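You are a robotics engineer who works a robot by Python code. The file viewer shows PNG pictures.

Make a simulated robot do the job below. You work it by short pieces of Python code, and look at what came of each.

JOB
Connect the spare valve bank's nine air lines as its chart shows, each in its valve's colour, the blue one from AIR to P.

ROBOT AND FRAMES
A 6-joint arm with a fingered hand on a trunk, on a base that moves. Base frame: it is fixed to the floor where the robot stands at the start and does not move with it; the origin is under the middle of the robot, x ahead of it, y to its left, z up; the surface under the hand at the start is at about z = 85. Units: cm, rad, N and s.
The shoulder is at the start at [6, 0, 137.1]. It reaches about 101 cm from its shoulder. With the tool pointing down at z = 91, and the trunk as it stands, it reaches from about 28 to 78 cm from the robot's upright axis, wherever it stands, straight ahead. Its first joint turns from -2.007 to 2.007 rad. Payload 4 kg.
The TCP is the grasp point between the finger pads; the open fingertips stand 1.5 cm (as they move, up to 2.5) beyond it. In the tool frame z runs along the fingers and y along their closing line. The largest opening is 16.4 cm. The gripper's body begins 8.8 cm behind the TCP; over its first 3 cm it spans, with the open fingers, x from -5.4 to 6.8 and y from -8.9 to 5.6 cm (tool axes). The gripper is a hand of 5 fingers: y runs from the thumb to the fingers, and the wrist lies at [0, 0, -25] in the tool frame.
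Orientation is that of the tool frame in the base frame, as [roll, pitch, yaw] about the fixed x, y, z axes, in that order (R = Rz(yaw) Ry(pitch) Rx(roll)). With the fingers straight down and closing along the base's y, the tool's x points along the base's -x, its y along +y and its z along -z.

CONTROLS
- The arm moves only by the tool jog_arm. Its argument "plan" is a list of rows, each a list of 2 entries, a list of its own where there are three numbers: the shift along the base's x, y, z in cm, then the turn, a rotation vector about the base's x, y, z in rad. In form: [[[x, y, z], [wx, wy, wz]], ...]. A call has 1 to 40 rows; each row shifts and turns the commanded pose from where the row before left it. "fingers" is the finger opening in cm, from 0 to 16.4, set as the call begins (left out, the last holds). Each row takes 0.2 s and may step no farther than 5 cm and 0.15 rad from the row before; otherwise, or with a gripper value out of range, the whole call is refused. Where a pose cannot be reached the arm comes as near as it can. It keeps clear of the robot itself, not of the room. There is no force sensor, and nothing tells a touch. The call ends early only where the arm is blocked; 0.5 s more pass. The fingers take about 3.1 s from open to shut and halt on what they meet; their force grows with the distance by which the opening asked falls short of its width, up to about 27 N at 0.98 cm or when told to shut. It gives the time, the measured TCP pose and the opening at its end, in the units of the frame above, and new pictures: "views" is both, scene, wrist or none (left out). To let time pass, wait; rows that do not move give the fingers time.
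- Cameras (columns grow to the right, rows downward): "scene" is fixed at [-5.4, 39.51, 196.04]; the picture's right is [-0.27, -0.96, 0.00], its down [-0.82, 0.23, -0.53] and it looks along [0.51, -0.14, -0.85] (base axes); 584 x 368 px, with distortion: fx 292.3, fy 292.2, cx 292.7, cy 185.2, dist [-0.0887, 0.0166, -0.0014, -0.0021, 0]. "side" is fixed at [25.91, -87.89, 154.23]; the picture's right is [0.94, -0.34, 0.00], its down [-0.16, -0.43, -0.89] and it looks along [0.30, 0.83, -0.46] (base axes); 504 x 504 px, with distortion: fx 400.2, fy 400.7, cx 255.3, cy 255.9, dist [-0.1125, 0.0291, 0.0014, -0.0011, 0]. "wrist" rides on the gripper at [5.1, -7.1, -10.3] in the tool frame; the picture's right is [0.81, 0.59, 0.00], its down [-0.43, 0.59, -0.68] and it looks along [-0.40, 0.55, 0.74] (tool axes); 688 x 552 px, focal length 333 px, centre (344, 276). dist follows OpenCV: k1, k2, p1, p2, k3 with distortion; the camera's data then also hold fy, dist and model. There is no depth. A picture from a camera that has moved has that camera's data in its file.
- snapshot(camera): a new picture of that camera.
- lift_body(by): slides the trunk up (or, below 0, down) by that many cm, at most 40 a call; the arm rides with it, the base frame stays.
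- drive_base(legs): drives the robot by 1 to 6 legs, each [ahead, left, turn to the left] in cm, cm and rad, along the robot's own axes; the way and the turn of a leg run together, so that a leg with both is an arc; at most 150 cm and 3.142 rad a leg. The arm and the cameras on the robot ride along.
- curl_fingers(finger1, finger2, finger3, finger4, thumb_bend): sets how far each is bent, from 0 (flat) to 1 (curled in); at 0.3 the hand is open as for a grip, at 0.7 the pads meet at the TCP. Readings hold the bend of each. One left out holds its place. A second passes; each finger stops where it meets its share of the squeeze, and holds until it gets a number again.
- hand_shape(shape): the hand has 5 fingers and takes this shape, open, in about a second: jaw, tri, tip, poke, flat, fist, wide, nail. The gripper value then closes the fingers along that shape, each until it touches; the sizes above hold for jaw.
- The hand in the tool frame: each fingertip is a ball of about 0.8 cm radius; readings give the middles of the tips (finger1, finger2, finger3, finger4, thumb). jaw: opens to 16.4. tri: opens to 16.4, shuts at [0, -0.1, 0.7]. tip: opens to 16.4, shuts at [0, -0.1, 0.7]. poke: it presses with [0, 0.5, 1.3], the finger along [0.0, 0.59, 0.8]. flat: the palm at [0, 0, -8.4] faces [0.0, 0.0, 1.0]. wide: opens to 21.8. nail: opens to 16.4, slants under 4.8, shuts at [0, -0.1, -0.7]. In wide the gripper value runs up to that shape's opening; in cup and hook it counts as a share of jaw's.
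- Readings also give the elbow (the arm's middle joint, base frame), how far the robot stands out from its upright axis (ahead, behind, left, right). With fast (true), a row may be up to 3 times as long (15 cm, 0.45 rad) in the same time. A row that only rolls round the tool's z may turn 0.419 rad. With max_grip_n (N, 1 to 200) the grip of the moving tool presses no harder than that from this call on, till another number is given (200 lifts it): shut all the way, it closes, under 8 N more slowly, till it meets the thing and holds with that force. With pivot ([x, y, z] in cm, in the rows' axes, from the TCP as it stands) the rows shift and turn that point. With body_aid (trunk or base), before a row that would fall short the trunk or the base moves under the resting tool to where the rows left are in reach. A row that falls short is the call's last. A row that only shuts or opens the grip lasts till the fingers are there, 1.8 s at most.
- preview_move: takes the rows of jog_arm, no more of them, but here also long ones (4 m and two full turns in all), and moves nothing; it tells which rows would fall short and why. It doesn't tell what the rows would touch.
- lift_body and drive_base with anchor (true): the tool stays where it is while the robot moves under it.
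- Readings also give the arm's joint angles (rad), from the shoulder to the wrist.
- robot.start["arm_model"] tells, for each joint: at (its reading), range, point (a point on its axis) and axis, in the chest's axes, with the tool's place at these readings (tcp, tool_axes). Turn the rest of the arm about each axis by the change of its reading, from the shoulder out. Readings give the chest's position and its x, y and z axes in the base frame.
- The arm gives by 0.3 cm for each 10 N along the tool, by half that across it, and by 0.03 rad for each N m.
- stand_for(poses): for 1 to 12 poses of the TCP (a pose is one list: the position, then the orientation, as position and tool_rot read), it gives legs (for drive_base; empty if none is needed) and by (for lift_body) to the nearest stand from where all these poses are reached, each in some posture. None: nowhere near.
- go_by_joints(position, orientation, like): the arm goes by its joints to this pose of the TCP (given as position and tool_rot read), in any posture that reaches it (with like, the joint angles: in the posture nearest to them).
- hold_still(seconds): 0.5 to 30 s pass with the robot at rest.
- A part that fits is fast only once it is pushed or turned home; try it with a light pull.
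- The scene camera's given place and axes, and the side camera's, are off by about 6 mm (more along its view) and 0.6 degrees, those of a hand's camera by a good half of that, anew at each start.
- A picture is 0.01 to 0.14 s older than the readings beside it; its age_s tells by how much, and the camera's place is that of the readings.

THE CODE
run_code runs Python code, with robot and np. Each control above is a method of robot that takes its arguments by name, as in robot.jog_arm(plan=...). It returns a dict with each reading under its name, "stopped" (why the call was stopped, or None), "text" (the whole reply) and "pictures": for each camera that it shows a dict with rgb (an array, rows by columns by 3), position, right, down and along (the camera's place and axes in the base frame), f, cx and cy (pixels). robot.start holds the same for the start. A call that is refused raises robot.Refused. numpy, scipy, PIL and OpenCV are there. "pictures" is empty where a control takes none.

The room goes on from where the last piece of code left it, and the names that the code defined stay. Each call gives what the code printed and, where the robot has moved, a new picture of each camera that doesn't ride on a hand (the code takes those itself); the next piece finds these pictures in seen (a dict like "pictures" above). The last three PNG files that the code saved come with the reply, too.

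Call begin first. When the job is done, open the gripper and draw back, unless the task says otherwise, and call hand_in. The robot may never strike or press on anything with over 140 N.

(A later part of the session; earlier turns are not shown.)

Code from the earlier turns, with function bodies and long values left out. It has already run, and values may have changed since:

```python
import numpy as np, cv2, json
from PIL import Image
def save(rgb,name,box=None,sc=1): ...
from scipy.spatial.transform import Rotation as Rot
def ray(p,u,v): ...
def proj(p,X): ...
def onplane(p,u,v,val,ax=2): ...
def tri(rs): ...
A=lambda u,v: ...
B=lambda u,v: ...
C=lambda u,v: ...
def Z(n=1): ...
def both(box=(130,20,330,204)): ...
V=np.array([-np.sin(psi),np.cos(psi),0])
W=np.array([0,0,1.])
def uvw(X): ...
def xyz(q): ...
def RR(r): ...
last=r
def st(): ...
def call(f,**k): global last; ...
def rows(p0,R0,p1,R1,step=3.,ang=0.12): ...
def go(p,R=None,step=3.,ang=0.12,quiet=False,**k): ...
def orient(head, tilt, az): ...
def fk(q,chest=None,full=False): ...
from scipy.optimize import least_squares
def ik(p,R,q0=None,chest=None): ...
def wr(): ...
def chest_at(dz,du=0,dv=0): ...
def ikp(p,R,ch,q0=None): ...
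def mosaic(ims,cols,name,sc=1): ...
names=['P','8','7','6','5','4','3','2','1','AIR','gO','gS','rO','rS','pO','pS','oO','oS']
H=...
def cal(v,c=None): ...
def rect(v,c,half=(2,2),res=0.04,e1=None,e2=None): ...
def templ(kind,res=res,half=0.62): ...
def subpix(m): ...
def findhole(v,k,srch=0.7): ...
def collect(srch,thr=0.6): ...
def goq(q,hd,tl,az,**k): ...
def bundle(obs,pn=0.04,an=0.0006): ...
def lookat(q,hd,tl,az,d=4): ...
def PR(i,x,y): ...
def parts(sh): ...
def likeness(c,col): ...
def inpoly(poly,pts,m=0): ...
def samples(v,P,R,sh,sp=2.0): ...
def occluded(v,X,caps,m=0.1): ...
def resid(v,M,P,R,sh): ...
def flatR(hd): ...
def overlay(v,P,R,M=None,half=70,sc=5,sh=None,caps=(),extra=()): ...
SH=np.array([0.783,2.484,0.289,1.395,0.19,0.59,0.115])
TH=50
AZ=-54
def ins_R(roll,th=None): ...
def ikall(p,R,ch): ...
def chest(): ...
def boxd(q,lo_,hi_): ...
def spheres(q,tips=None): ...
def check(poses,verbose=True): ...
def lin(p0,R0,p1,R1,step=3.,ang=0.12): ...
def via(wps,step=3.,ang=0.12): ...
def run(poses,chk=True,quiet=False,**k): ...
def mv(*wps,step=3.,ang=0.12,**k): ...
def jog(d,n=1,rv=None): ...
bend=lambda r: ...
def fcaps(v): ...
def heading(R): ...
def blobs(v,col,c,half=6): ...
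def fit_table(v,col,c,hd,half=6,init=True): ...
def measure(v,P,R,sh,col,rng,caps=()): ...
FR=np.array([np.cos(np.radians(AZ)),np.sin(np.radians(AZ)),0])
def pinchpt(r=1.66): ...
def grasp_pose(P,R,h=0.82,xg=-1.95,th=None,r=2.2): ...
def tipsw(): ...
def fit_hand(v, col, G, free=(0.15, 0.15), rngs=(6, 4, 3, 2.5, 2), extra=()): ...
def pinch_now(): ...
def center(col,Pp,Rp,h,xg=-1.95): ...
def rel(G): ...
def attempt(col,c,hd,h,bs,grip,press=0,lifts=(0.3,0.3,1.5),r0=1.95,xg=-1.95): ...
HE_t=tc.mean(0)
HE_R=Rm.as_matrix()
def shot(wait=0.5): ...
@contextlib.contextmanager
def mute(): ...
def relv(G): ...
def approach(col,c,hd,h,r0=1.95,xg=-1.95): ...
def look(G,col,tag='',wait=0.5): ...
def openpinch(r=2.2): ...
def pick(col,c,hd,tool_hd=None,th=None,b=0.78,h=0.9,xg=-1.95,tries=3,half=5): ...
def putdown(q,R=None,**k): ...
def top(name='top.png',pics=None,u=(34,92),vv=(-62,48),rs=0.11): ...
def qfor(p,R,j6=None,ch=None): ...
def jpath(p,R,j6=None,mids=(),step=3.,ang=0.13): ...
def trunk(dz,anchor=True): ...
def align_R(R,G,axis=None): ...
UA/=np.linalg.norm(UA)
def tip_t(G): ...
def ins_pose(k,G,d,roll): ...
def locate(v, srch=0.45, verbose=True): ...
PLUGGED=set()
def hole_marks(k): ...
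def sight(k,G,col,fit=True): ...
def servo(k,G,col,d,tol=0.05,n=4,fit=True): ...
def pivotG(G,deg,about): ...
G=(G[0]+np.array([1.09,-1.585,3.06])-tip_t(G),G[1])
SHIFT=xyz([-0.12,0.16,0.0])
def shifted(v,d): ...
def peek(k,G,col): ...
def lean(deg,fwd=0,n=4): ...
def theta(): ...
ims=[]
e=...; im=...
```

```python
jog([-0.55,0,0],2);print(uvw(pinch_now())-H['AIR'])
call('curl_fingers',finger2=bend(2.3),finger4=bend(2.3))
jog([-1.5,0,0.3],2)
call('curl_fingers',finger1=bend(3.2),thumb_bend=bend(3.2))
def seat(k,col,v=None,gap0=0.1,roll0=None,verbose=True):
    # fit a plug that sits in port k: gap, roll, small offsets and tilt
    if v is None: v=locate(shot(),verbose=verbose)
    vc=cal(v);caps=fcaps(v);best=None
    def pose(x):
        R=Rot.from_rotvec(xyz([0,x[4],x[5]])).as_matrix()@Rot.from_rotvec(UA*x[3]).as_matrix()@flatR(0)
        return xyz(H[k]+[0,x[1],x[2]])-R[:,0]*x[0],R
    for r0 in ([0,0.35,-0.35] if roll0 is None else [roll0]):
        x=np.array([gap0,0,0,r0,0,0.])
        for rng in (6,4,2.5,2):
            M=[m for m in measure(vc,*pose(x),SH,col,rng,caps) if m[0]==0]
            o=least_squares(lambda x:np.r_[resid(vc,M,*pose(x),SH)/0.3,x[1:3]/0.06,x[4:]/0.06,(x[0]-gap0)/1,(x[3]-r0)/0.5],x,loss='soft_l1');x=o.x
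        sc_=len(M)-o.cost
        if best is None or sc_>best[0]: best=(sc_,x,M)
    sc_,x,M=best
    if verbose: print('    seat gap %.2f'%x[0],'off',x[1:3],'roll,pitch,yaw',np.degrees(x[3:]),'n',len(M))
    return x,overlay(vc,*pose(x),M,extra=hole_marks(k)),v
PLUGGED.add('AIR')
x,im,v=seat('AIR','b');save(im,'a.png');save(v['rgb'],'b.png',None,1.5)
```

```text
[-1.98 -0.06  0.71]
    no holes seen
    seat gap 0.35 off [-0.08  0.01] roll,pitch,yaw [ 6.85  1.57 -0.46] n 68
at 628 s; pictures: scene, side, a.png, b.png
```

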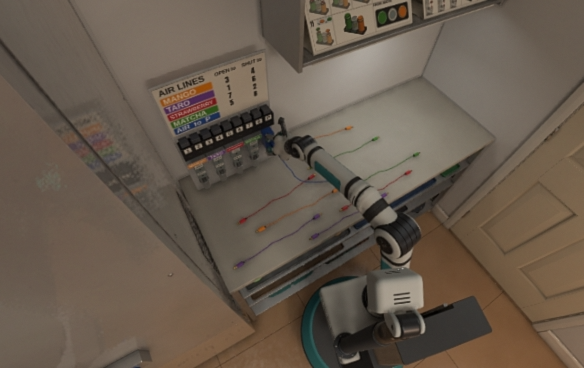

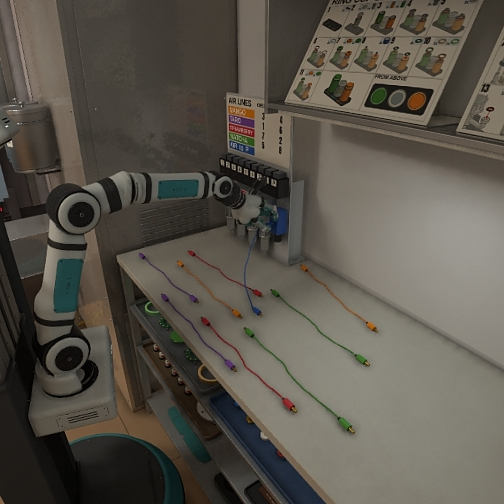

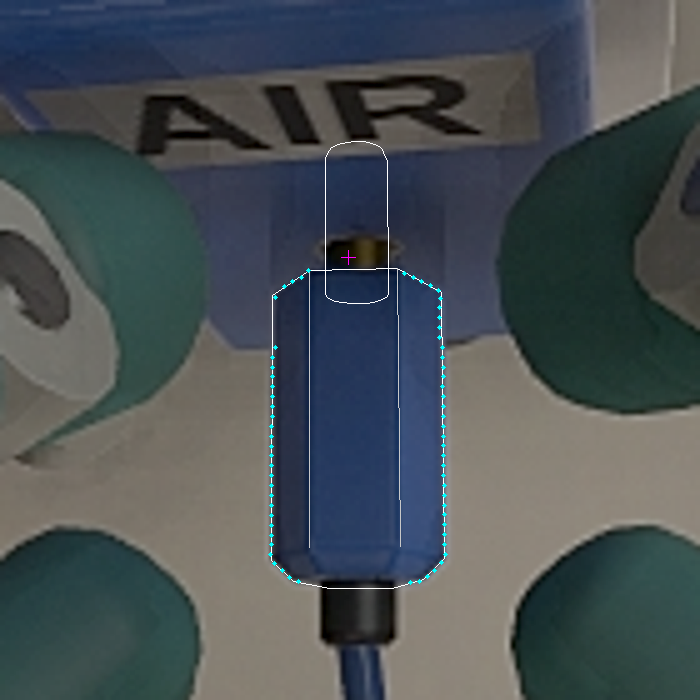

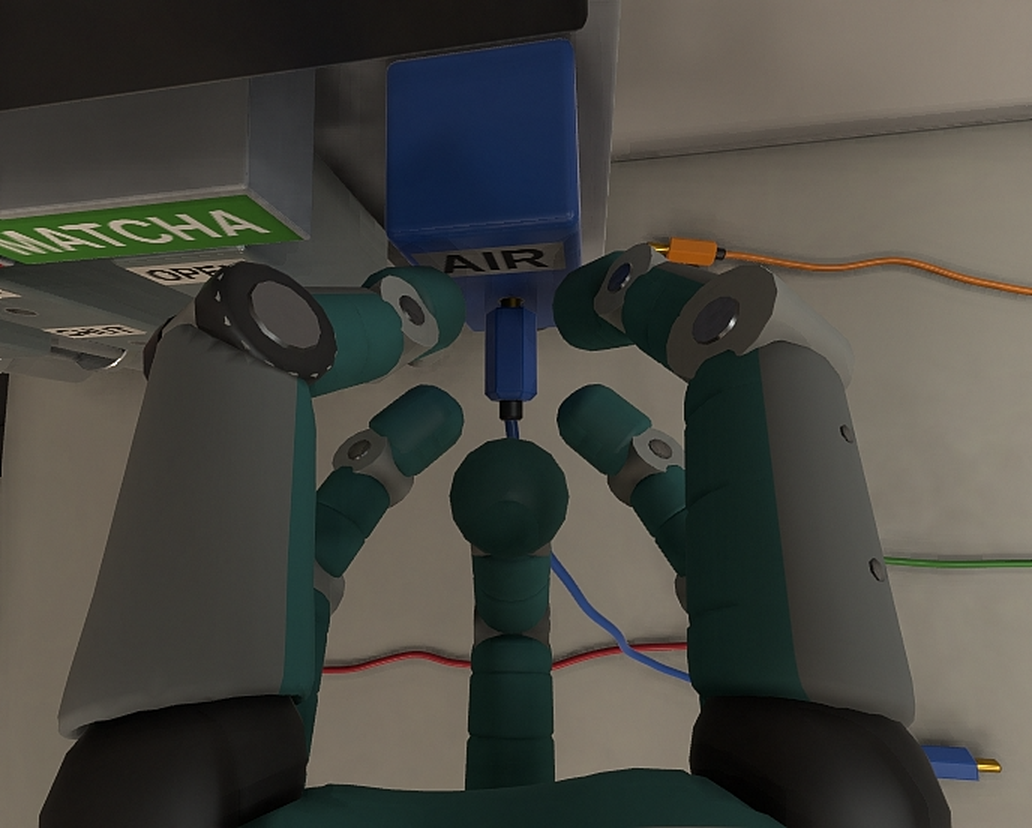

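```python
def behind(k,x,v,back=3.55):
    tgt=xyz(H[k]+[-x[0]-back,x[1],x[2]-0.03]);d=uvw(tgt-(v['P']+v['R']@pinchpt(1.1)));print('  to behind',d);jog(d,3)
call('curl_fingers',finger1=bend(2.8),thumb_bend=bend(2.8))
behind('AIR',x,v)
call('curl_fingers',finger2=0.688,finger4=0.688);print(last['fingertips'][1],last['fingertips'][3])
ims=[]
for i in range(5):
    if i: jog([0.4,0,0],2)
    x,im,v=seat('AIR','b',shifted(shot(),SHIFT),x[0],x[3]);ims.append(im);print(uvw(pinch_now())-H['AIR'],last['fingertips'][1],last['fingertips'][3])
    if x[0]<0.08: break
mosaic(ims,5,'a.png',0.55)
```

```text
to behind [-0.53  0.07 -1.  ]
[0.71, 1.04, 0.72] [-1.27, -0.36, 0.72]
    seat gap 0.49 off [ 0.1  -0.07] roll,pitch,yaw [ 6.35  1.64 -0.46] n 64
[-3.83  0.13 -0.18] [0.71, 1.04, 0.72] [-1.27, -0.36, 0.72]
    seat gap 0.45 off [ 0.09 -0.17] roll,pitch,yaw [8.52 4.1  0.16] n 57
[-3.46  0.02 -0.16] [0.7, 0.97, 0.69] [-1.27, -0.29, 0.71]
    seat gap 0.41 off [0.09 0.  ] roll,pitch,yaw [ 5.24  3.09 -0.01] n 50
[-3.23 -0.03  0.02] [0.71, 1.09, 0.48] [-1.07, -0.29, 0.63]
    seat gap 0.42 off [0.07 0.01] roll,pitch,yaw [ 4.76 -1.29  0.83] n 51
[-2.5  -0.15 -0.15] [0.56, 1.74, 0.81] [-0.81, -1.03, 0.64]
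    seat gap 0.33 off [ 0.14 -0.02] roll,pitch,yaw [ 6.2  -6.35 -0.94] n 29
[-1.87 -0.06  0.52] [1.06, 0.53, 0.64] [-0.89, -1.0, 0.52]
at 638 s; pictures: scene, side, a.png
```

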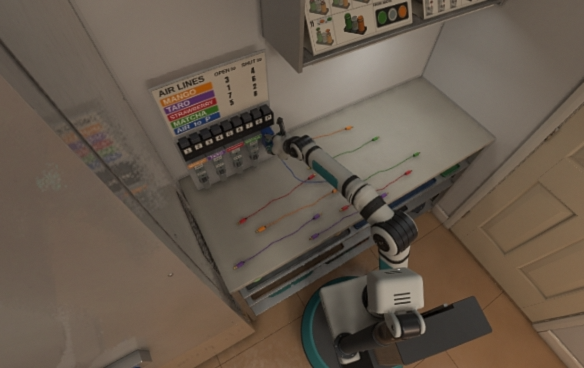

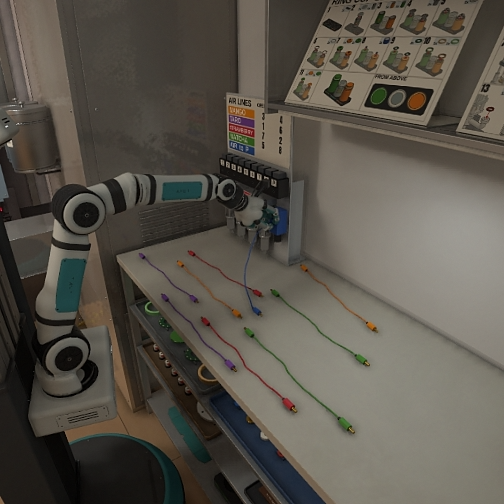

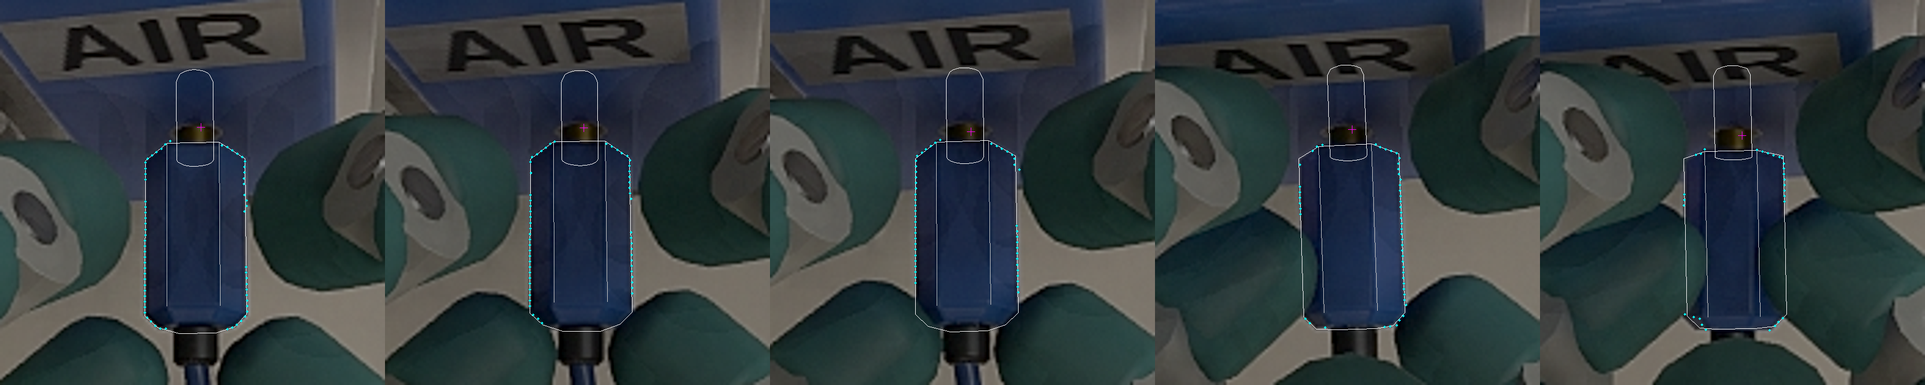

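```python
call('curl_fingers',finger2=bend(2.3),finger4=bend(2.3))
jog([-1.8,0,0.3],2)
x,im,v=seat('AIR','b',shifted(shot(),SHIFT),0.4,0.1)
behind('AIR',x,v,3.45)
call('curl_fingers',finger2=0.78,finger4=0.78);print(last['fingertips'][1],last['fingertips'][3])
ims=[];p00=st()[0]
for i in range(6):
    if i: jog([0.35,0,0],2)
    x,im,v=seat('AIR','b',shifted(shot(),SHIFT),x[0],x[3]);ims.append(im);print(uvw(pinch_now())-H['AIR'],'tcp moved',uvw(v['P']-SHIFT-p00),last['fingertips'][1],last['fingertips'][3])
    if x[0]<0.08 or (uvw(pinch_now())-H['AIR'])[0]>-2.6: break
mosaic(ims,3,'a.png',0.8)
```

```text
seat gap 0.39 off [ 0.02 -0.06] roll,pitch,yaw [ 3.44 -0.54 -1.27] n 64
  to behind [ 0.39  0.02 -0.31]
[0.42, 0.5, 0.18] [-0.58, -0.29, 0.16]
    seat gap 0.44 off [ 0.07 -0.09] roll,pitch,yaw [ 3.97  1.49 -0.59] n 68
[-4.07 -0.15  0.42] tcp moved [-0.05  0.07  0.03] [0.42, 0.5, 0.18] [-0.58, -0.29, 0.16]
    seat gap 0.44 off [ 0.08 -0.08] roll,pitch,yaw [ 2.15 -0.05 -1.48] n 66
[-4.   -0.04  0.31] tcp moved [0.04 0.09 0.06] [0.39, 0.67, 0.15] [-0.79, -0.17, 0.4]
    seat gap 0.31 off [ 0.09 -0.02] roll,pitch,yaw [ 0.34  0.32 -1.25] n 60
[-3.74  0.02  0.3 ] tcp moved [0.29 0.06 0.18] [0.26, 0.63, 0.28] [-0.81, -0.09, 0.37]
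    seat gap 0.25 off [0.11 0.12] roll,pitch,yaw [-11.91 -35.75  -3.62] n 56
[-3.64 -0.02  0.42] tcp moved [0.5  0.08 0.26] [0.26, 0.72, 0.16] [-0.81, -0.09, 0.37]
    seat gap 0.18 off [0.08 0.26] roll,pitch,yaw [-34.33   2.01  -0.91] n 59
[-3.57 -0.    0.29] tcp moved [0.67 0.1  0.28] [0.17, 0.82, 0.14] [-0.89, -0.02, 0.31]
    seat gap -0.13 off [ 0.09 -0.03] roll,pitch,yaw [-43.86   1.12  -0.87] n 57
[-3.38 -0.08  0.53] tcp moved [0.94 0.01 0.49] [0.11, 0.81, 0.21] [-0.84, 0.14, 0.3]
at 649 s; pictures: scene, side, a.png
```

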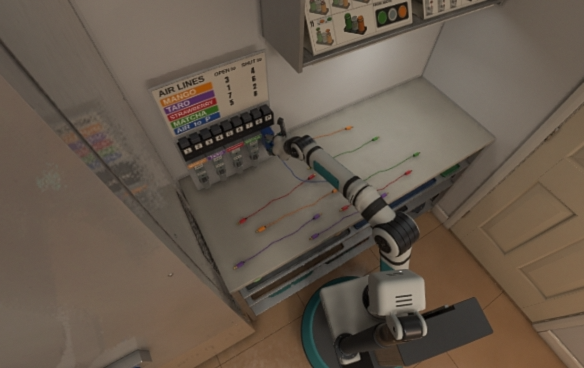

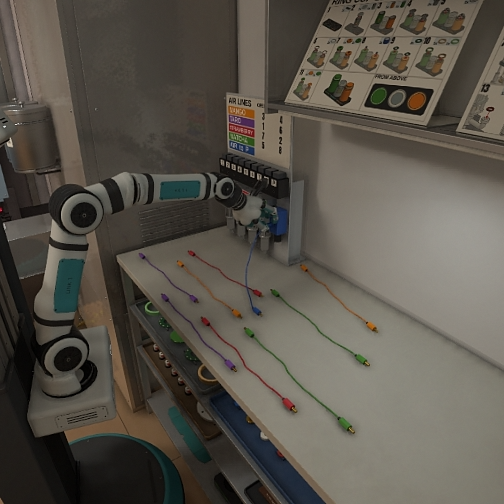

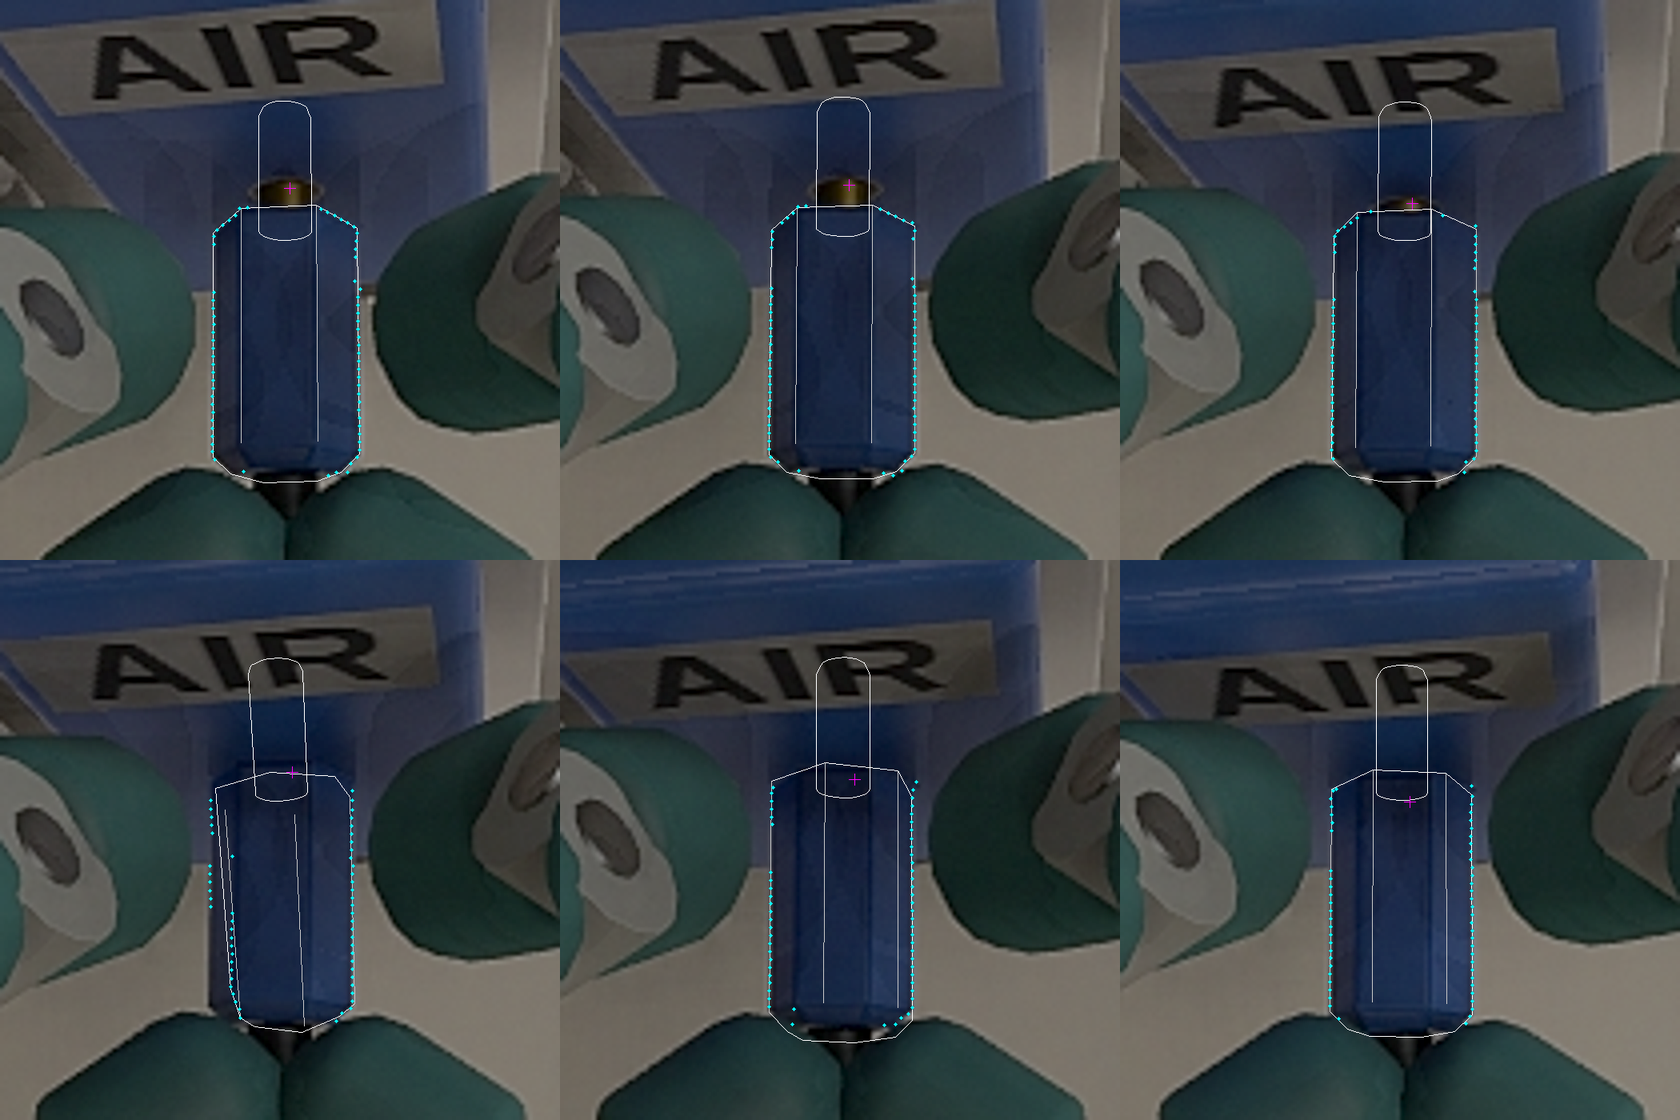

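```python
def crop(v,k,half=60,sc=5,off=-1.0):
    c=proj(cal(v),xyz(H[k]+[off,0,0]))[0].astype(int)
    im=np.array(Image.fromarray(v['rgb']).crop((c[0]-half,c[1]-half,c[0]+half,c[1]+half)).resize((2*half*sc,)*2,Image.BICUBIC))
    return (255*(im/255.)**0.6).astype(np.uint8)
ims=[crop(v,'AIR')]
jog([0.35,0,0],2);v=shot();ims.append(crop(v,'AIR'));print(uvw(pinch_now())-H['AIR'],'tcp moved',uvw(v['P']-p00))
jog([-1.5,0,0],3);v=shot();ims.append(crop(v,'AIR'));print(uvw(pinch_now())-H['AIR'],'tcp moved',uvw(v['P']-p00))
call('curl_fingers',finger2=bend(2.3),finger4=bend(2.3))
v=shot();ims.append(crop(v,'AIR'))
jog([-3,0,3],3);call('curl_fingers',finger1=bend(4),thumb_bend=bend(4))
x,im,v=seat('AIR','b',None,0.0,0.1);ims.append(crop(v,'AIR'));ims.append(cv2.resize(im,(600,600)))
mosaic(ims,3,'a.png',0.9)
```

```text
[-3.47 -0.02  0.37] tcp moved [ 0.99 -0.    0.59]
[-3.4  -0.02  0.43] tcp moved [0.57 0.07 0.22]
    holes ['rO', 'pS'] res 0.07 shift [-0.09  0.01 -0.02]
    seat gap 0.03 off [-0.06  0.  ] roll,pitch,yaw [ 3.09 -1.25 -1.34] n 35
at 655 s; pictures: scene, side, a.png
```

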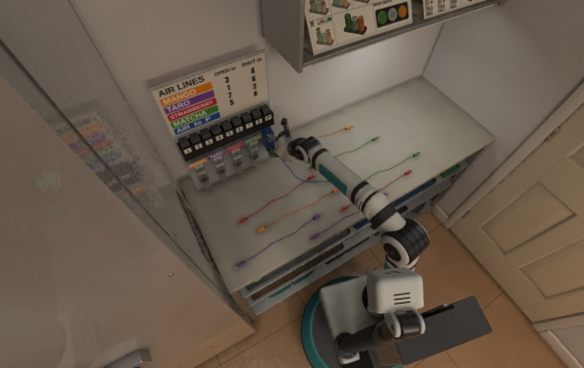

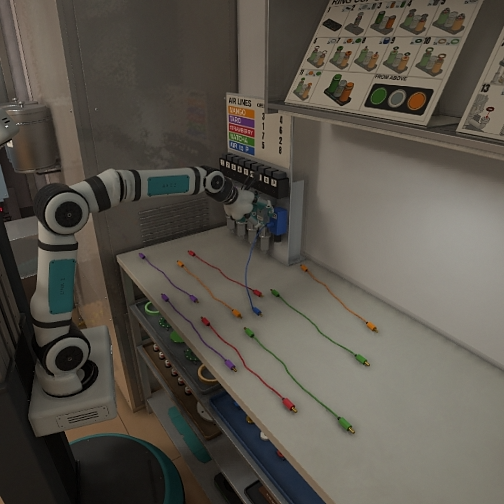

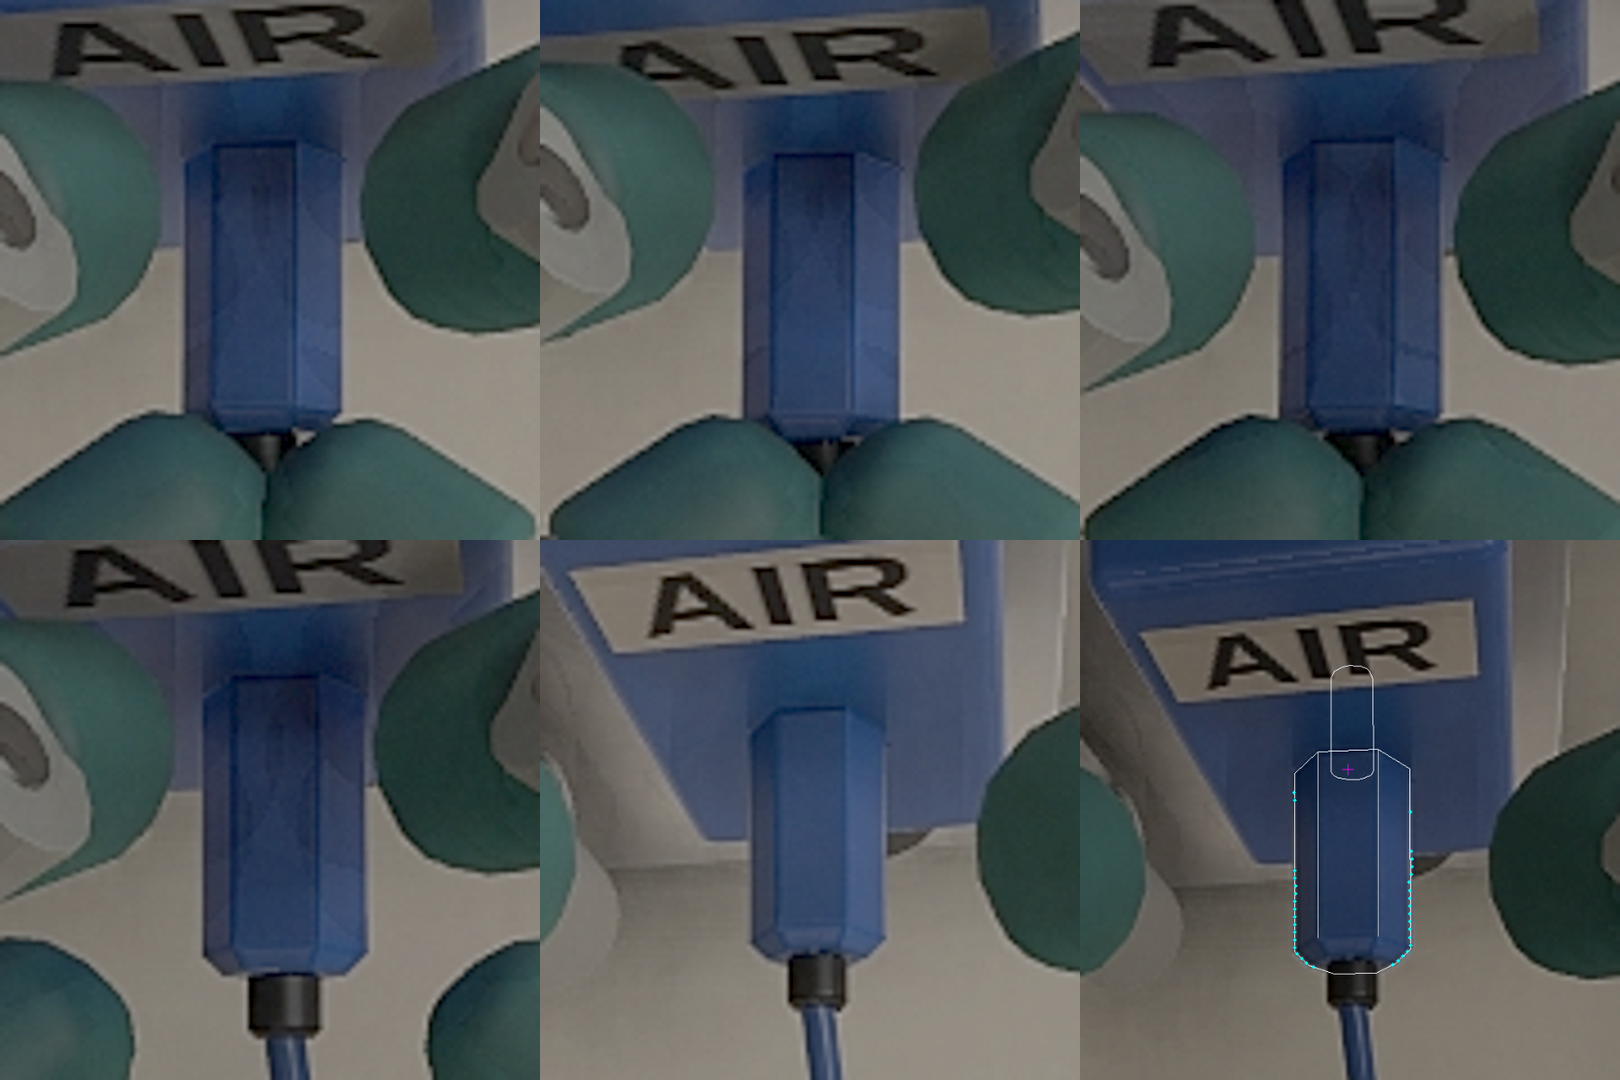

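```python
def findhole2(vc,k,sp=7):
    c=xyz(H[k]);uv=proj(vc,c)[0]
    if (c-vc['position'])@vc['along']<3: return None
    a=np.arange(16)*np.pi/8;ring=proj(vc,c+0.47*(np.cos(a)[:,None]*V+np.sin(a)[:,None]*W))
    hw=np.ceil(abs(ring-uv).max(0)).astype(int)+3;c0=np.round(uv).astype(int)
    if (c0-hw-sp<0).any() or c0[0]+hw[0]+sp>687 or c0[1]+hw[1]+sp>551: return None
    ss=4;xs=c0[0]+(np.arange(-hw[0]*ss-ss//2,(hw[0]+1)*ss-ss//2)+.5)/ss;ys=c0[1]+(np.arange(-hw[1]*ss-ss//2,(hw[1]+1)*ss-ss//2)+.5)/ss
    d=vc['along']+((xs-vc['cx'])/vc['f'])[None,:,None]*vc['right']+((ys-vc['cy'])/vc['f'])[:,None,None]*vc['down']
    t=((c-vc['position'])@UA)/(d@UA);X=vc['position']+d*t[...,None]-c;rr=np.linalg.norm(X,axis=-1)
    def down(m): 
        m=cv2.GaussianBlur(m.astype(np.float32),(0,0),0.5*ss);return m.reshape(len(ys)//ss,ss,len(xs)//ss,ss).mean((1,3))
    disc=down(rr<0.35);rg=down((rr>=0.35)&(rr<0.43));gy,gx=np.mgrid[:disc.shape[0],:disc.shape[1]]
    Q=np.linalg.qr(np.stack([np.ones(disc.size),gx.ravel(),gy.ravel(),disc.ravel(),rg.ravel()],1))[0]
    img=vc['rgb'][c0[1]-hw[1]-sp:c0[1]+hw[1]+sp+1,c0[0]-hw[0]-sp:c0[0]+hw[0]+sp+1].astype(np.float32)
    w=np.lib.stride_tricks.sliding_window_view(img,disc.shape,axis=(0,1)).reshape(2*sp+1,2*sp+1,3,-1)
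    co=w@Q;tot=(w.astype(float)**2).sum((-1,-2))-(co[...,:3]**2).sum((-1,-2));m=np.sqrt((co[...,3:]**2).sum((-1,-2))/tot)
    i,j,s_=subpix(m)
    if min(i,j)<0.6 or max(i,j)>2*sp-0.6: return None
    return uv+[j-sp,i-sp],s_
def locate(v,srch=None,verbose=True,thr=0.68):
    v0=shifted(v,SHIFT);vc=cal(v0);ob=[];caps=fcaps(v0)
    for k in names:
        if k in PLUGGED: continue
        if occluded(vc,xyz(H[k])[None],caps,0.3)[0]: continue
        o=findhole2(vc,k)
        if o and o[1]>thr: ob.append((k,o[0],o[1]))
    def mk(x):
        dR=Rot.from_rotvec(x[3:]).as_matrix();o=dict(v0);P=v0['P']+x[:3];R=dR@v0['R'];M=R@HE_R
        o.update(P=P,R=R,position=P+R@HE_t,right=M[:,0],down=M[:,1],along=M[:,2],shift=P-v['P'],nh=len(ob));return o
    if not ob:
        if verbose: print('    no holes seen')
        return mk(np.zeros(6))
    for it in range(3):
        Xs=xyz(np.array([H[a[0]] for a in ob]));UV=np.array([a[1] for a in ob])
        o=least_squares(lambda x:np.r_[(proj(cal(mk(x)),Xs)-UV).ravel()/0.25,x[:3]/0.07,x[3:]/0.0012],np.zeros(6),loss='soft_l1')
        e=np.hypot(*o.fun[:-6].reshape(-1,2).T)*.25
        if e.max()<1.0 or len(ob)==1: break
        ob.pop(int(np.argmax(e)))
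    out=mk(o.x)
    if verbose: print('    holes',' '.join('%s:%.2f'%(a[0],a[2]) for a in ob),'res %.2f'%e.max(),'shift',uvw(out['shift']))
    return out
SHIFT=xyz([-0.1,0.1,0])
v=locate(shot())
mv((st()[0]+xyz([-8,0,6]),None),step=2);v=locate(shot())
for dz in (-10,-20,-30):
  print(dz)
  for k in ['P','8','7','6','5','3','1']:
    print(' ',k,[(ro,[np.round(q[4:],2).tolist() for q in ikall(xyz(H[k]-[2.5,0,0]),ins_R(ro,45),chest_at(dz))]) for ro in (0,15,30)])
top()
```

```text
holes rO:0.91 res 0.03 shift [-0.08  0.05 -0.05]
  check ok e 0.00 jump 0.05 j4..6 [-0.03  0.61  2.72] [-0.01  0.72  2.75] {}
  at [ 64.27   6.27 111.06] err [-0.23 -0.07 -0.08] 0.004 q [-0.03, 0.71, 2.747]
    holes gO:0.95 gS:0.94 rO:0.94 rS:0.93 pO:0.88 pS:0.90 oS:0.78 res 0.12 shift [-0.06  0.09 -0.04]
-10
  P [(0, [[-1.28, 0.11, -2.38]]), (15, [[-1.42, 0.35, -2.37]]), (30, [[-1.49, 0.59, -2.44]])]
  8 [(0, [[-1.27, 0.16, -2.35]]), (15, [[-1.36, 0.41, -2.39]]), (30, [[-1.42, 0.64, -2.47]])]
  7 [(0, [[-1.23, 0.22, -2.34]]), (15, [[-1.29, 0.46, -2.41]]), (30, [[-1.36, 0.69, -2.5]])]
  6 [(0, [[-1.18, 0.27, -2.34]]), (15, [[-1.23, 0.51, -2.44]]), (30, [[-1.29, 0.74, -2.53]])]
  5 [(0, [[-1.13, 0.33, -2.35]]), (15, [[-1.17, 0.57, -2.46]]), (30, [[-1.23, 0.79, -2.57]])]
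  3 [(0, [[-1.02, 0.44, -2.39]]), (15, [[-1.06, 0.69, -2.52]]), (30, [[-1.12, 0.91, -2.65]])]
  1 [(0, [[-0.91, 0.57, -2.45]]), (15, [[-0.95, 0.82, -2.6]]), (30, [[-1.02, 1.05, -2.76]])]
-20
  P [(0, []), (15, [[-0.96, 0.43, -2.88]]), (30, [[-1.22, 0.63, -2.78]])]
  8 [(0, []), (15, [[-0.97, 0.49, -2.82]]), (30, [[-1.18, 0.69, -2.77]])]
  7 [(0, [[-0.65, 0.34, -2.94]]), (15, [[-0.97, 0.55, -2.79]]), (30, [[-1.15, 0.75, -2.77]])]
  6 [(0, [[-0.71, 0.39, -2.84]]), (15, [[-0.95, 0.6, -2.76]]), (30, [[-1.12, 0.81, -2.78]])]
  5 [(0, [[-0.74, 0.45, -2.77]]), (15, [[-0.94, 0.66, -2.75]]), (30, [[-1.08, 0.87, -2.79]])]
  3 [(0, [[-0.75, 0.56, -2.69]]), (15, [[-0.89, 0.79, -2.74]]), (30, [[-1.01, 0.99, -2.83]])]
  1 [(0, [[-0.73, 0.69, -2.68]]), (15, [[-0.84, 0.93, -2.78]]), (30, [[-0.94, 1.15, -2.92]])]
-30
  P [(0, [[-0.23, 0.47, 2.83]]), (15, []), (30, [])]
  8 [(0, [[-0.33, 0.5, 2.96]]), (15, []), (30, [])]
  7 [(0, []), (15, []), (30, [])]
  6 [(0, []), (15, []), (30, [])]
  5 [(0, []), (15, [[-0.76, 0.8, -2.98]]), (30, [])]
  3 [(0, [[-0.58, 0.73, -2.91]]), (15, [[-0.76, 0.93, -2.95]]), (30, [])]
  1 [(0, [[-0.59, 0.86, -2.87]]), (15, [[-0.74, 1.09, -2.97]]), (30, [])]
at 658 s; pictures: scene, side, top.png
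```

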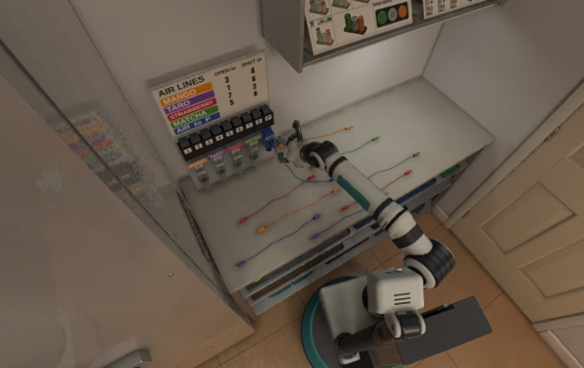

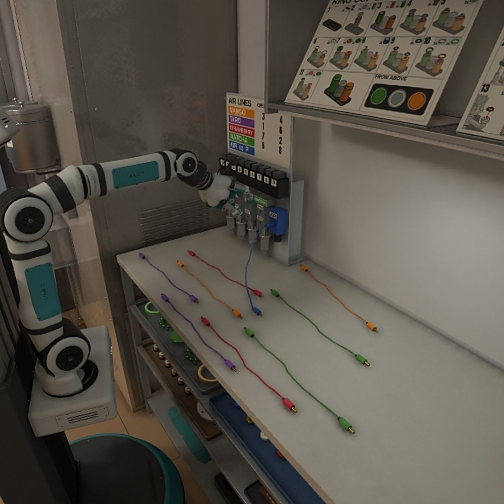

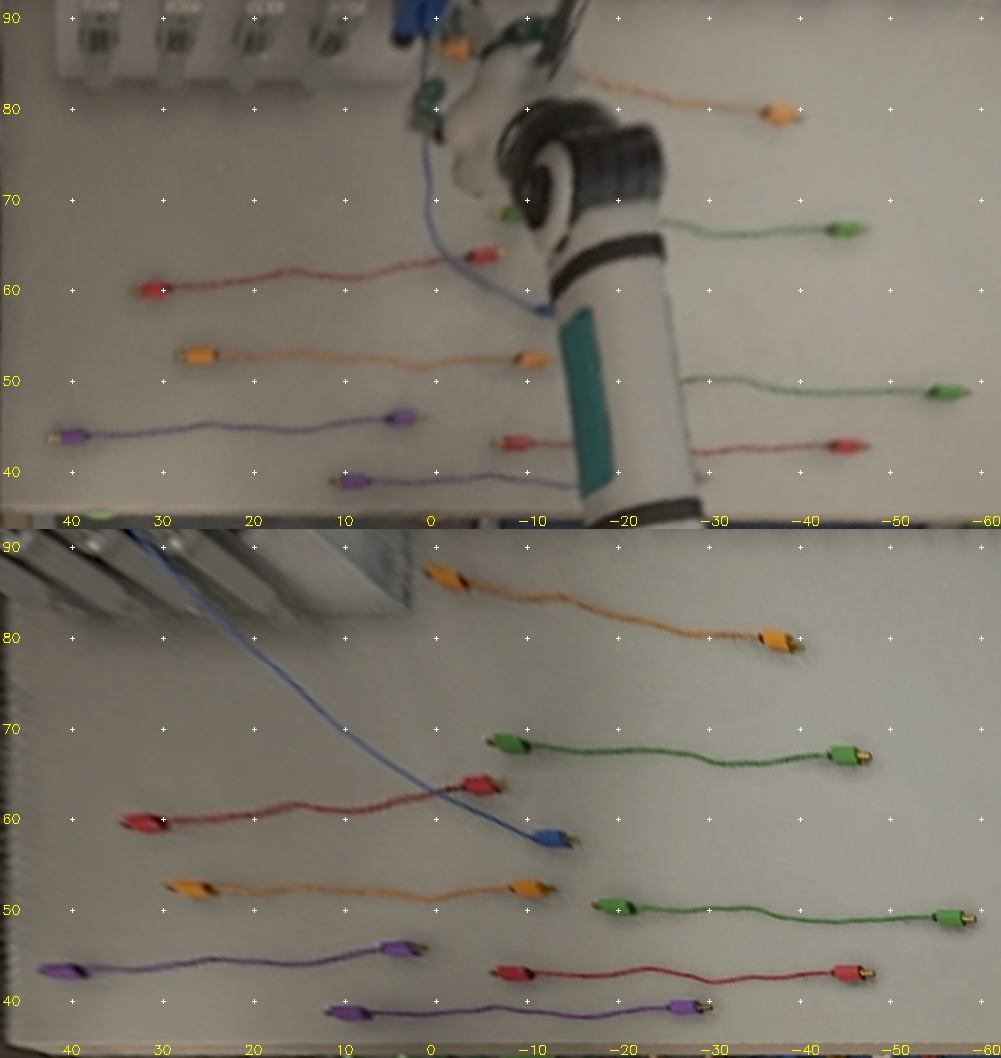

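```python
TH=52
mv((xyz([56,0,112]),None))
trunk(-35)
run(jpath(xyz([56,-10,108]),orient(-60,35,AZ),-1.8))
trunk(-15)
mv((xyz([57.5,-12,102]),orient(-90,TH,AZ)),(xyz([57.7,-11.5,96]),None))
v=shot();save(v['rgb'],'a.png',None,1.3)
Pp,Rp,im=fit_table(v,'b',[57.7,-13],-97);save(im,'b.png',None,0.6)
```

```text
CHECK BAD e 1.13 jump 0.07 j4..6 [0.01 0.72 2.51] [0.15 0.8  2.69] {}
Traceback (most recent call last):
  File "code51", line 2, in <module>
    mv((xyz([56,0,112]),None))
    ~~^^^^^^^^^^^^^^^^^^^^^^^^
  File "code17", line 46, in mv
    def mv(*wps,step=3.,ang=0.12,**k): return run(via(wps,step,ang),**k)
                                              ~~~^^^^^^^^^^^^^^^^^^^^^^^
  File "code17", line 36, in run
    if not ok or any(d<(0 if kk[1]!='tip' else -0.4) for kk,d in near.items()): raise RuntimeError('path refused by my check '+str(near))
                                                                                ^^^^^^^^^^^^^^^^^^^^^^^^^^^^^^^^^^^^^^^^^^^^^^^^^^^^^^^^^
RuntimeError: path refused by my check {}
at 658 s; pictures: none, as the robot has not moved
```

```python
trunk(-35)
mv((xyz([58,0,112]),orient(0,35,AZ)))
run(jpath(xyz([56,-10,108]),orient(-60,35,AZ),-1.8))
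trunk(-15)
mv((xyz([57.5,-12,102]),orient(-90,TH,AZ)),(xyz([57.7,-11.5,96]),None))
v=shot();save(v['rgb'],'a.png',None,1.3)
Pp,Rp,im=fit_table(v,'b',[57.7,-13],-97);save(im,'b.png',None,0.6)
```

```text
check ok e 0.00 jump 0.09 j4..6 [-0.03  0.48  2.57] [-0.02  0.74  2.71] {}
  at [ 58.09  -0.04 111.97] err [ 0.09 -0.04 -0.03] 0.003 q [-0.033, 0.744, 2.573]
  check ok e 0.00 jump 0.12 j4..6 [-0.64  0.75 -2.37] [-0.04  1.07  2.45] {}
  at [ 56.18 -10.02 108.41] err [ 0.18 -0.02  0.41] 0.005 q [-0.634, 1.066, -2.379]
  check ok e 0.00 jump 0.14 j4..6 [-1.05  0.78 -1.78] [-0.98  1.15 -1.25] {}
  at [ 57.77 -11.48  96.14] err [0.07 0.02 0.14] 0.003 q [-1.045, 1.112, -1.248]
  plug [ 57.86 -14.8  -90.16  85.68] n 74 med 0.10
at 678 s; pictures: scene, side, a.png, b.png
```

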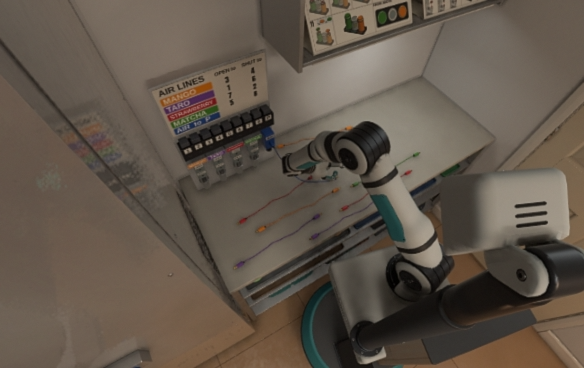

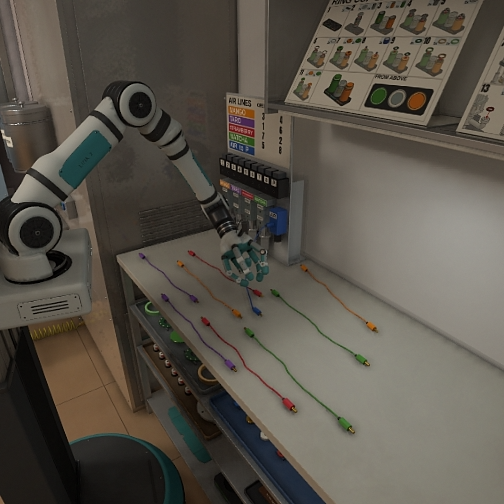

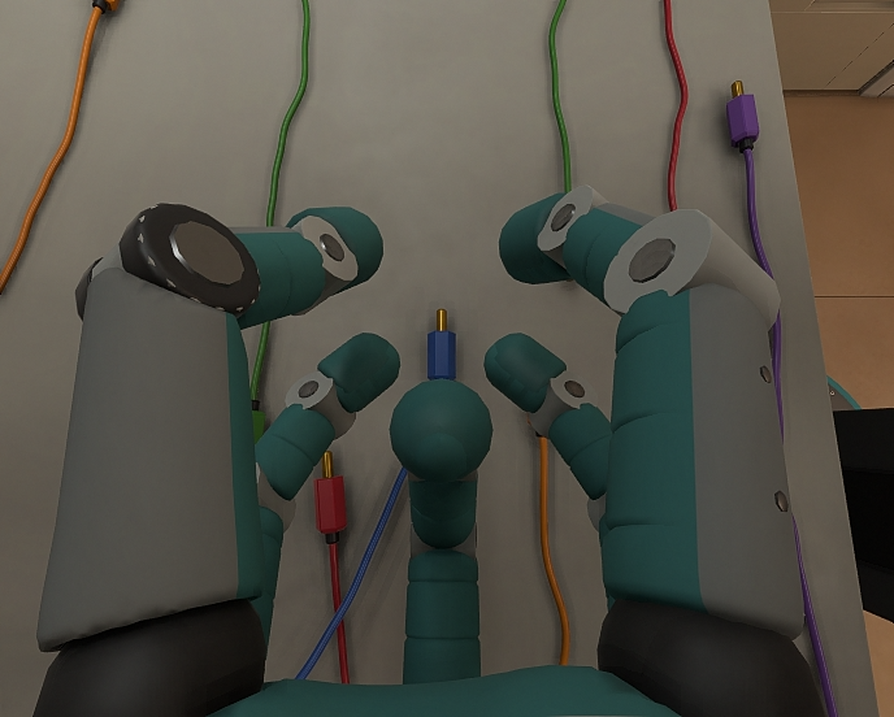

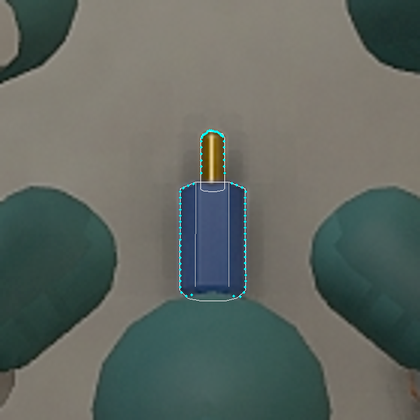

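```python
G=pick('b',[57.86,-13.5],-90)
mv((xyz([59,-9,97]),None),(xyz([63,2,109]),orient(-45,TH,AZ)),step=1.5,ang=0.08);G,im,v=look(G,'b','up')
def near(k,G,col,roll):
    p,R=ins_pose(k,G,7,roll);mv((p,R),step=1.5,ang=0.08)
    G,e,im1,v=sight(k,G,col)
    call('curl_fingers',finger1=bend(2.9),thumb_bend=bend(2.9))
    p,R=ins_pose(k,G,3,roll);mv((p-v['shift'],R),step=1.5,ang=0.08)
    G,e,im2,v=sight(k,G,col)
    global SHIFT
    if v['nh']: SHIFT=v['shift']
    mosaic([im1,im2],2,'a.png',0.7);save(v['rgb'],'b.png',None,1.2)
    return G
G=near('P',G,'b',20)
```

```text
plug [ 57.86 -14.8  -90.18  85.68] n 74 med 0.09
    open [-2.17  1.68  0.32 -0.14]
    closed along,side,above,pitch [-2.04  1.07  0.85  6.78] plug z 85.91 tip h [1.61 1.57] 0.7 0.7
    lifted along,side,above,pitch [-2.03  1.07  0.78  6.36] plug z 87.78 tip h [3.38 3.34] 0.7 0.7
  check ok e 0.00 jump 0.03 j4..6 [-1.35  0.84 -1.55] [-1.    1.15 -1.17] {}
  at [ 63.04   1.99 108.87] err [ 0.04 -0.01 -0.13] 0.009 q [-1.349, 0.833, -1.55]
    up along,side,above,pitch [-2.05  1.05  0.7  10.5 ] plug z 108.12 tip h [23.6  23.44] 0.7 0.7
  check ok e 0.00 jump 0.12 j4..6 [-1.37  0.55 -2.55] [-1.21  0.81 -1.62] {}
  at [ 68.3    6.43 113.79] err [ 0.11 -0.31  0.03] 0.005 q [-1.211, 0.538, -2.557]
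    holes P:0.78 gO:0.94 rS:0.76 res 0.16 shift [-0.07  0.09 -0.08]
    tip-hole [-7.03 -0.08  0.06] yaw 0.2 pitch 0.9 grip [-2.04  1.05  0.68 11.32] tip_t [ 1.04 -1.67  3.06]
  check ok e 0.00 jump 0.05 j4..6 [-1.18  0.54 -2.69] [-1.11  0.55 -2.6 ] {}
  at [ 72.17   6.7  113.84] err [-0.11  0.06  0.02] 0.006 q [-1.107, 0.552, -2.681]
    holes P:0.83 8:0.77 7:0.84 res 0.16 shift [-0.06  0.04 -0.12]
    tip-hole [-3.17  0.05  0.01] yaw -0.5 pitch -0.4 grip [-2.04  1.05  0.65 10.84] tip_t [ 1.04 -1.68  3.05]
at 699 s; pictures: scene, side, pick0.png, a.png, b.png
```

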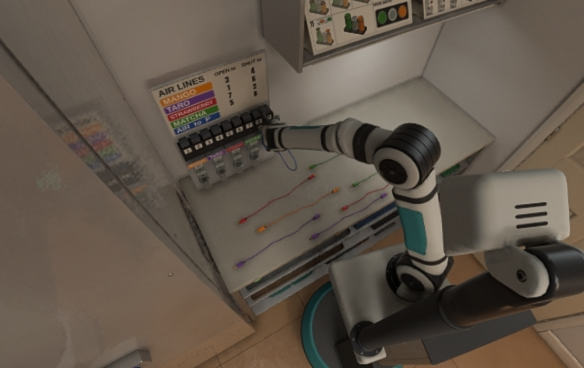

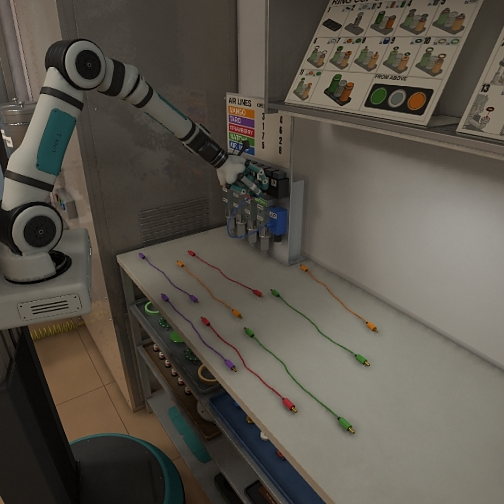

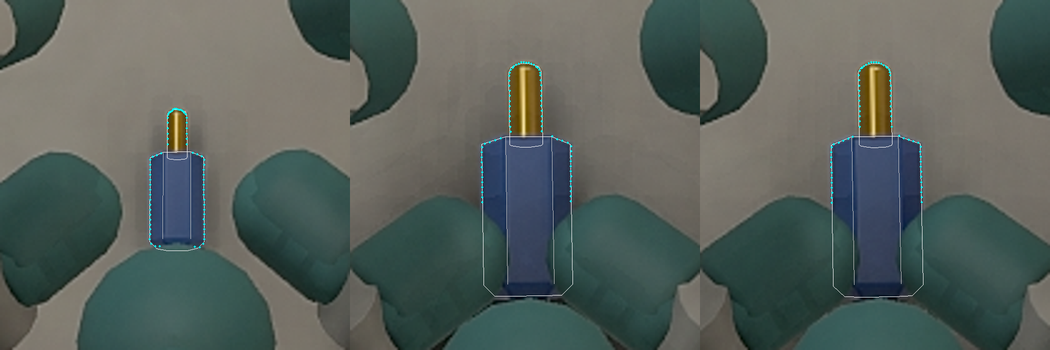

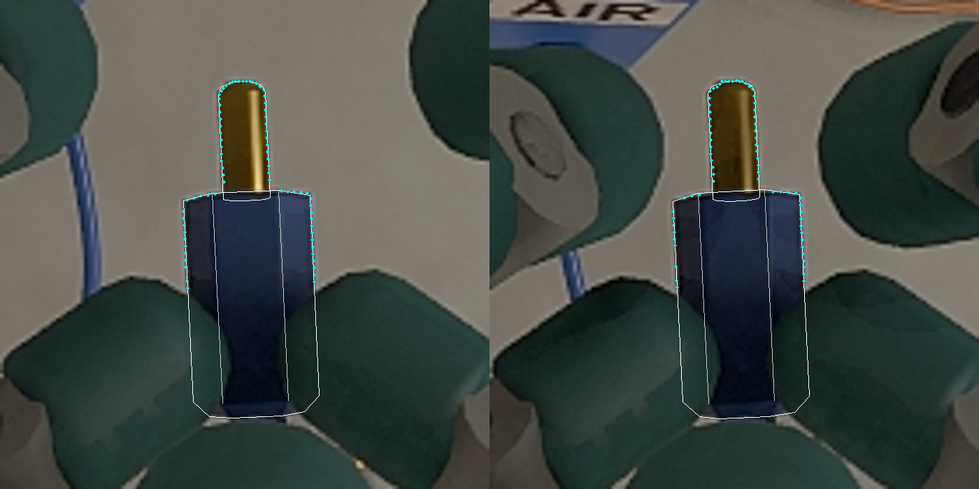

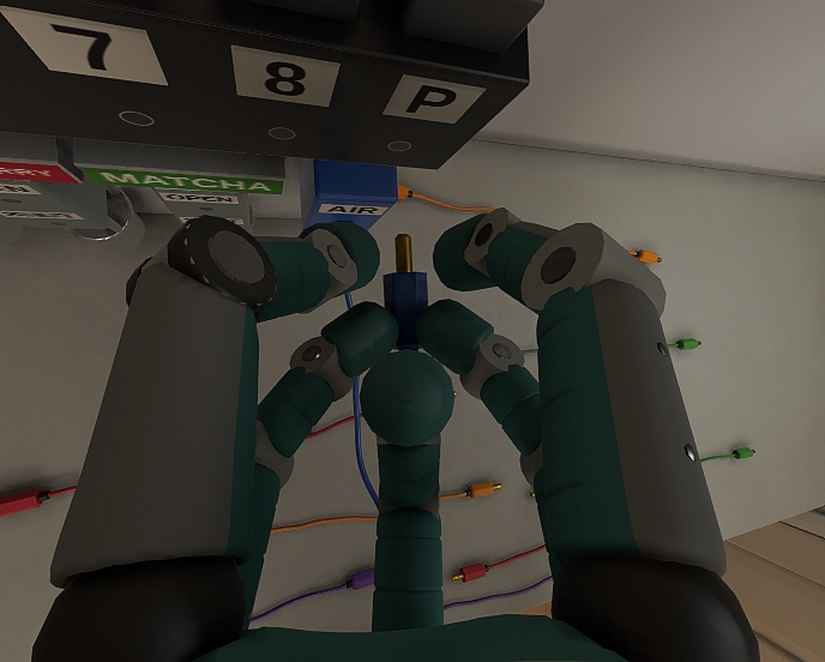

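```python
def aim(k,G,col):
    global SHIFT
    v=locate(shot(),verbose=False)
    if v['nh']: SHIFT=0.5*SHIFT+0.5*v['shift']
    e=uvw(v['P']+v['R']@tip_t(G))-H[k]
    print('    tip-hole',e,'holes',v['nh'],'shift',uvw(v['shift']))
    return e,overlay(cal(v),v['P']+v['R']@G[0],v['R']@G[1],extra=hole_marks(k)),v
def enter(k,G,col,dw=0.0):
    ims=[];off=np.array([0,0,dw])
    e,im,v=aim(k,G,col);jog(-e-[1.3,0,0]+off,3)
    e,im,v=aim(k,G,col);ims.append(im);jog(-e-[0.55,0,0]+off,2)
    for i in range(3):
        e,im,v=aim(k,G,col)
        if abs((e-off)[1:]).max()<0.09 or i==2: break
        jog((off-e-[0.55,0,0])*0.8,2)
    ims.append(im)
    jog([0.45-e[0],-e[1]*0.6,(dw-e[2])*0.6],4)
    e,im,v=aim(k,G,col);ims.append(im);print('    tips',last['fingertips'][1],last['fingertips'][3],'theta %.1f'%theta())
    mosaic(ims,3,'a.png',0.8)
    return e
e=enter('P',G,'b')
```

```text
tip-hole [-3.18  0.06  0.02] holes 3 shift [-0.06  0.05 -0.12]
    tip-hole [-1.34  0.08  0.02] holes 3 shift [-0.03  0.04 -0.09]
    tip-hole [-0.56  0.04 -0.01] holes 2 shift [-0.04  0.02 -0.13]
    tip-hole [0.42 0.03 0.01] holes 1 shift [-0.09  0.07 -0.12]
    tips [0.69, 0.78, 0.42] [-1.17, -0.42, 0.37] theta 40.5
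at 704 s; pictures: scene, side, a.png
```

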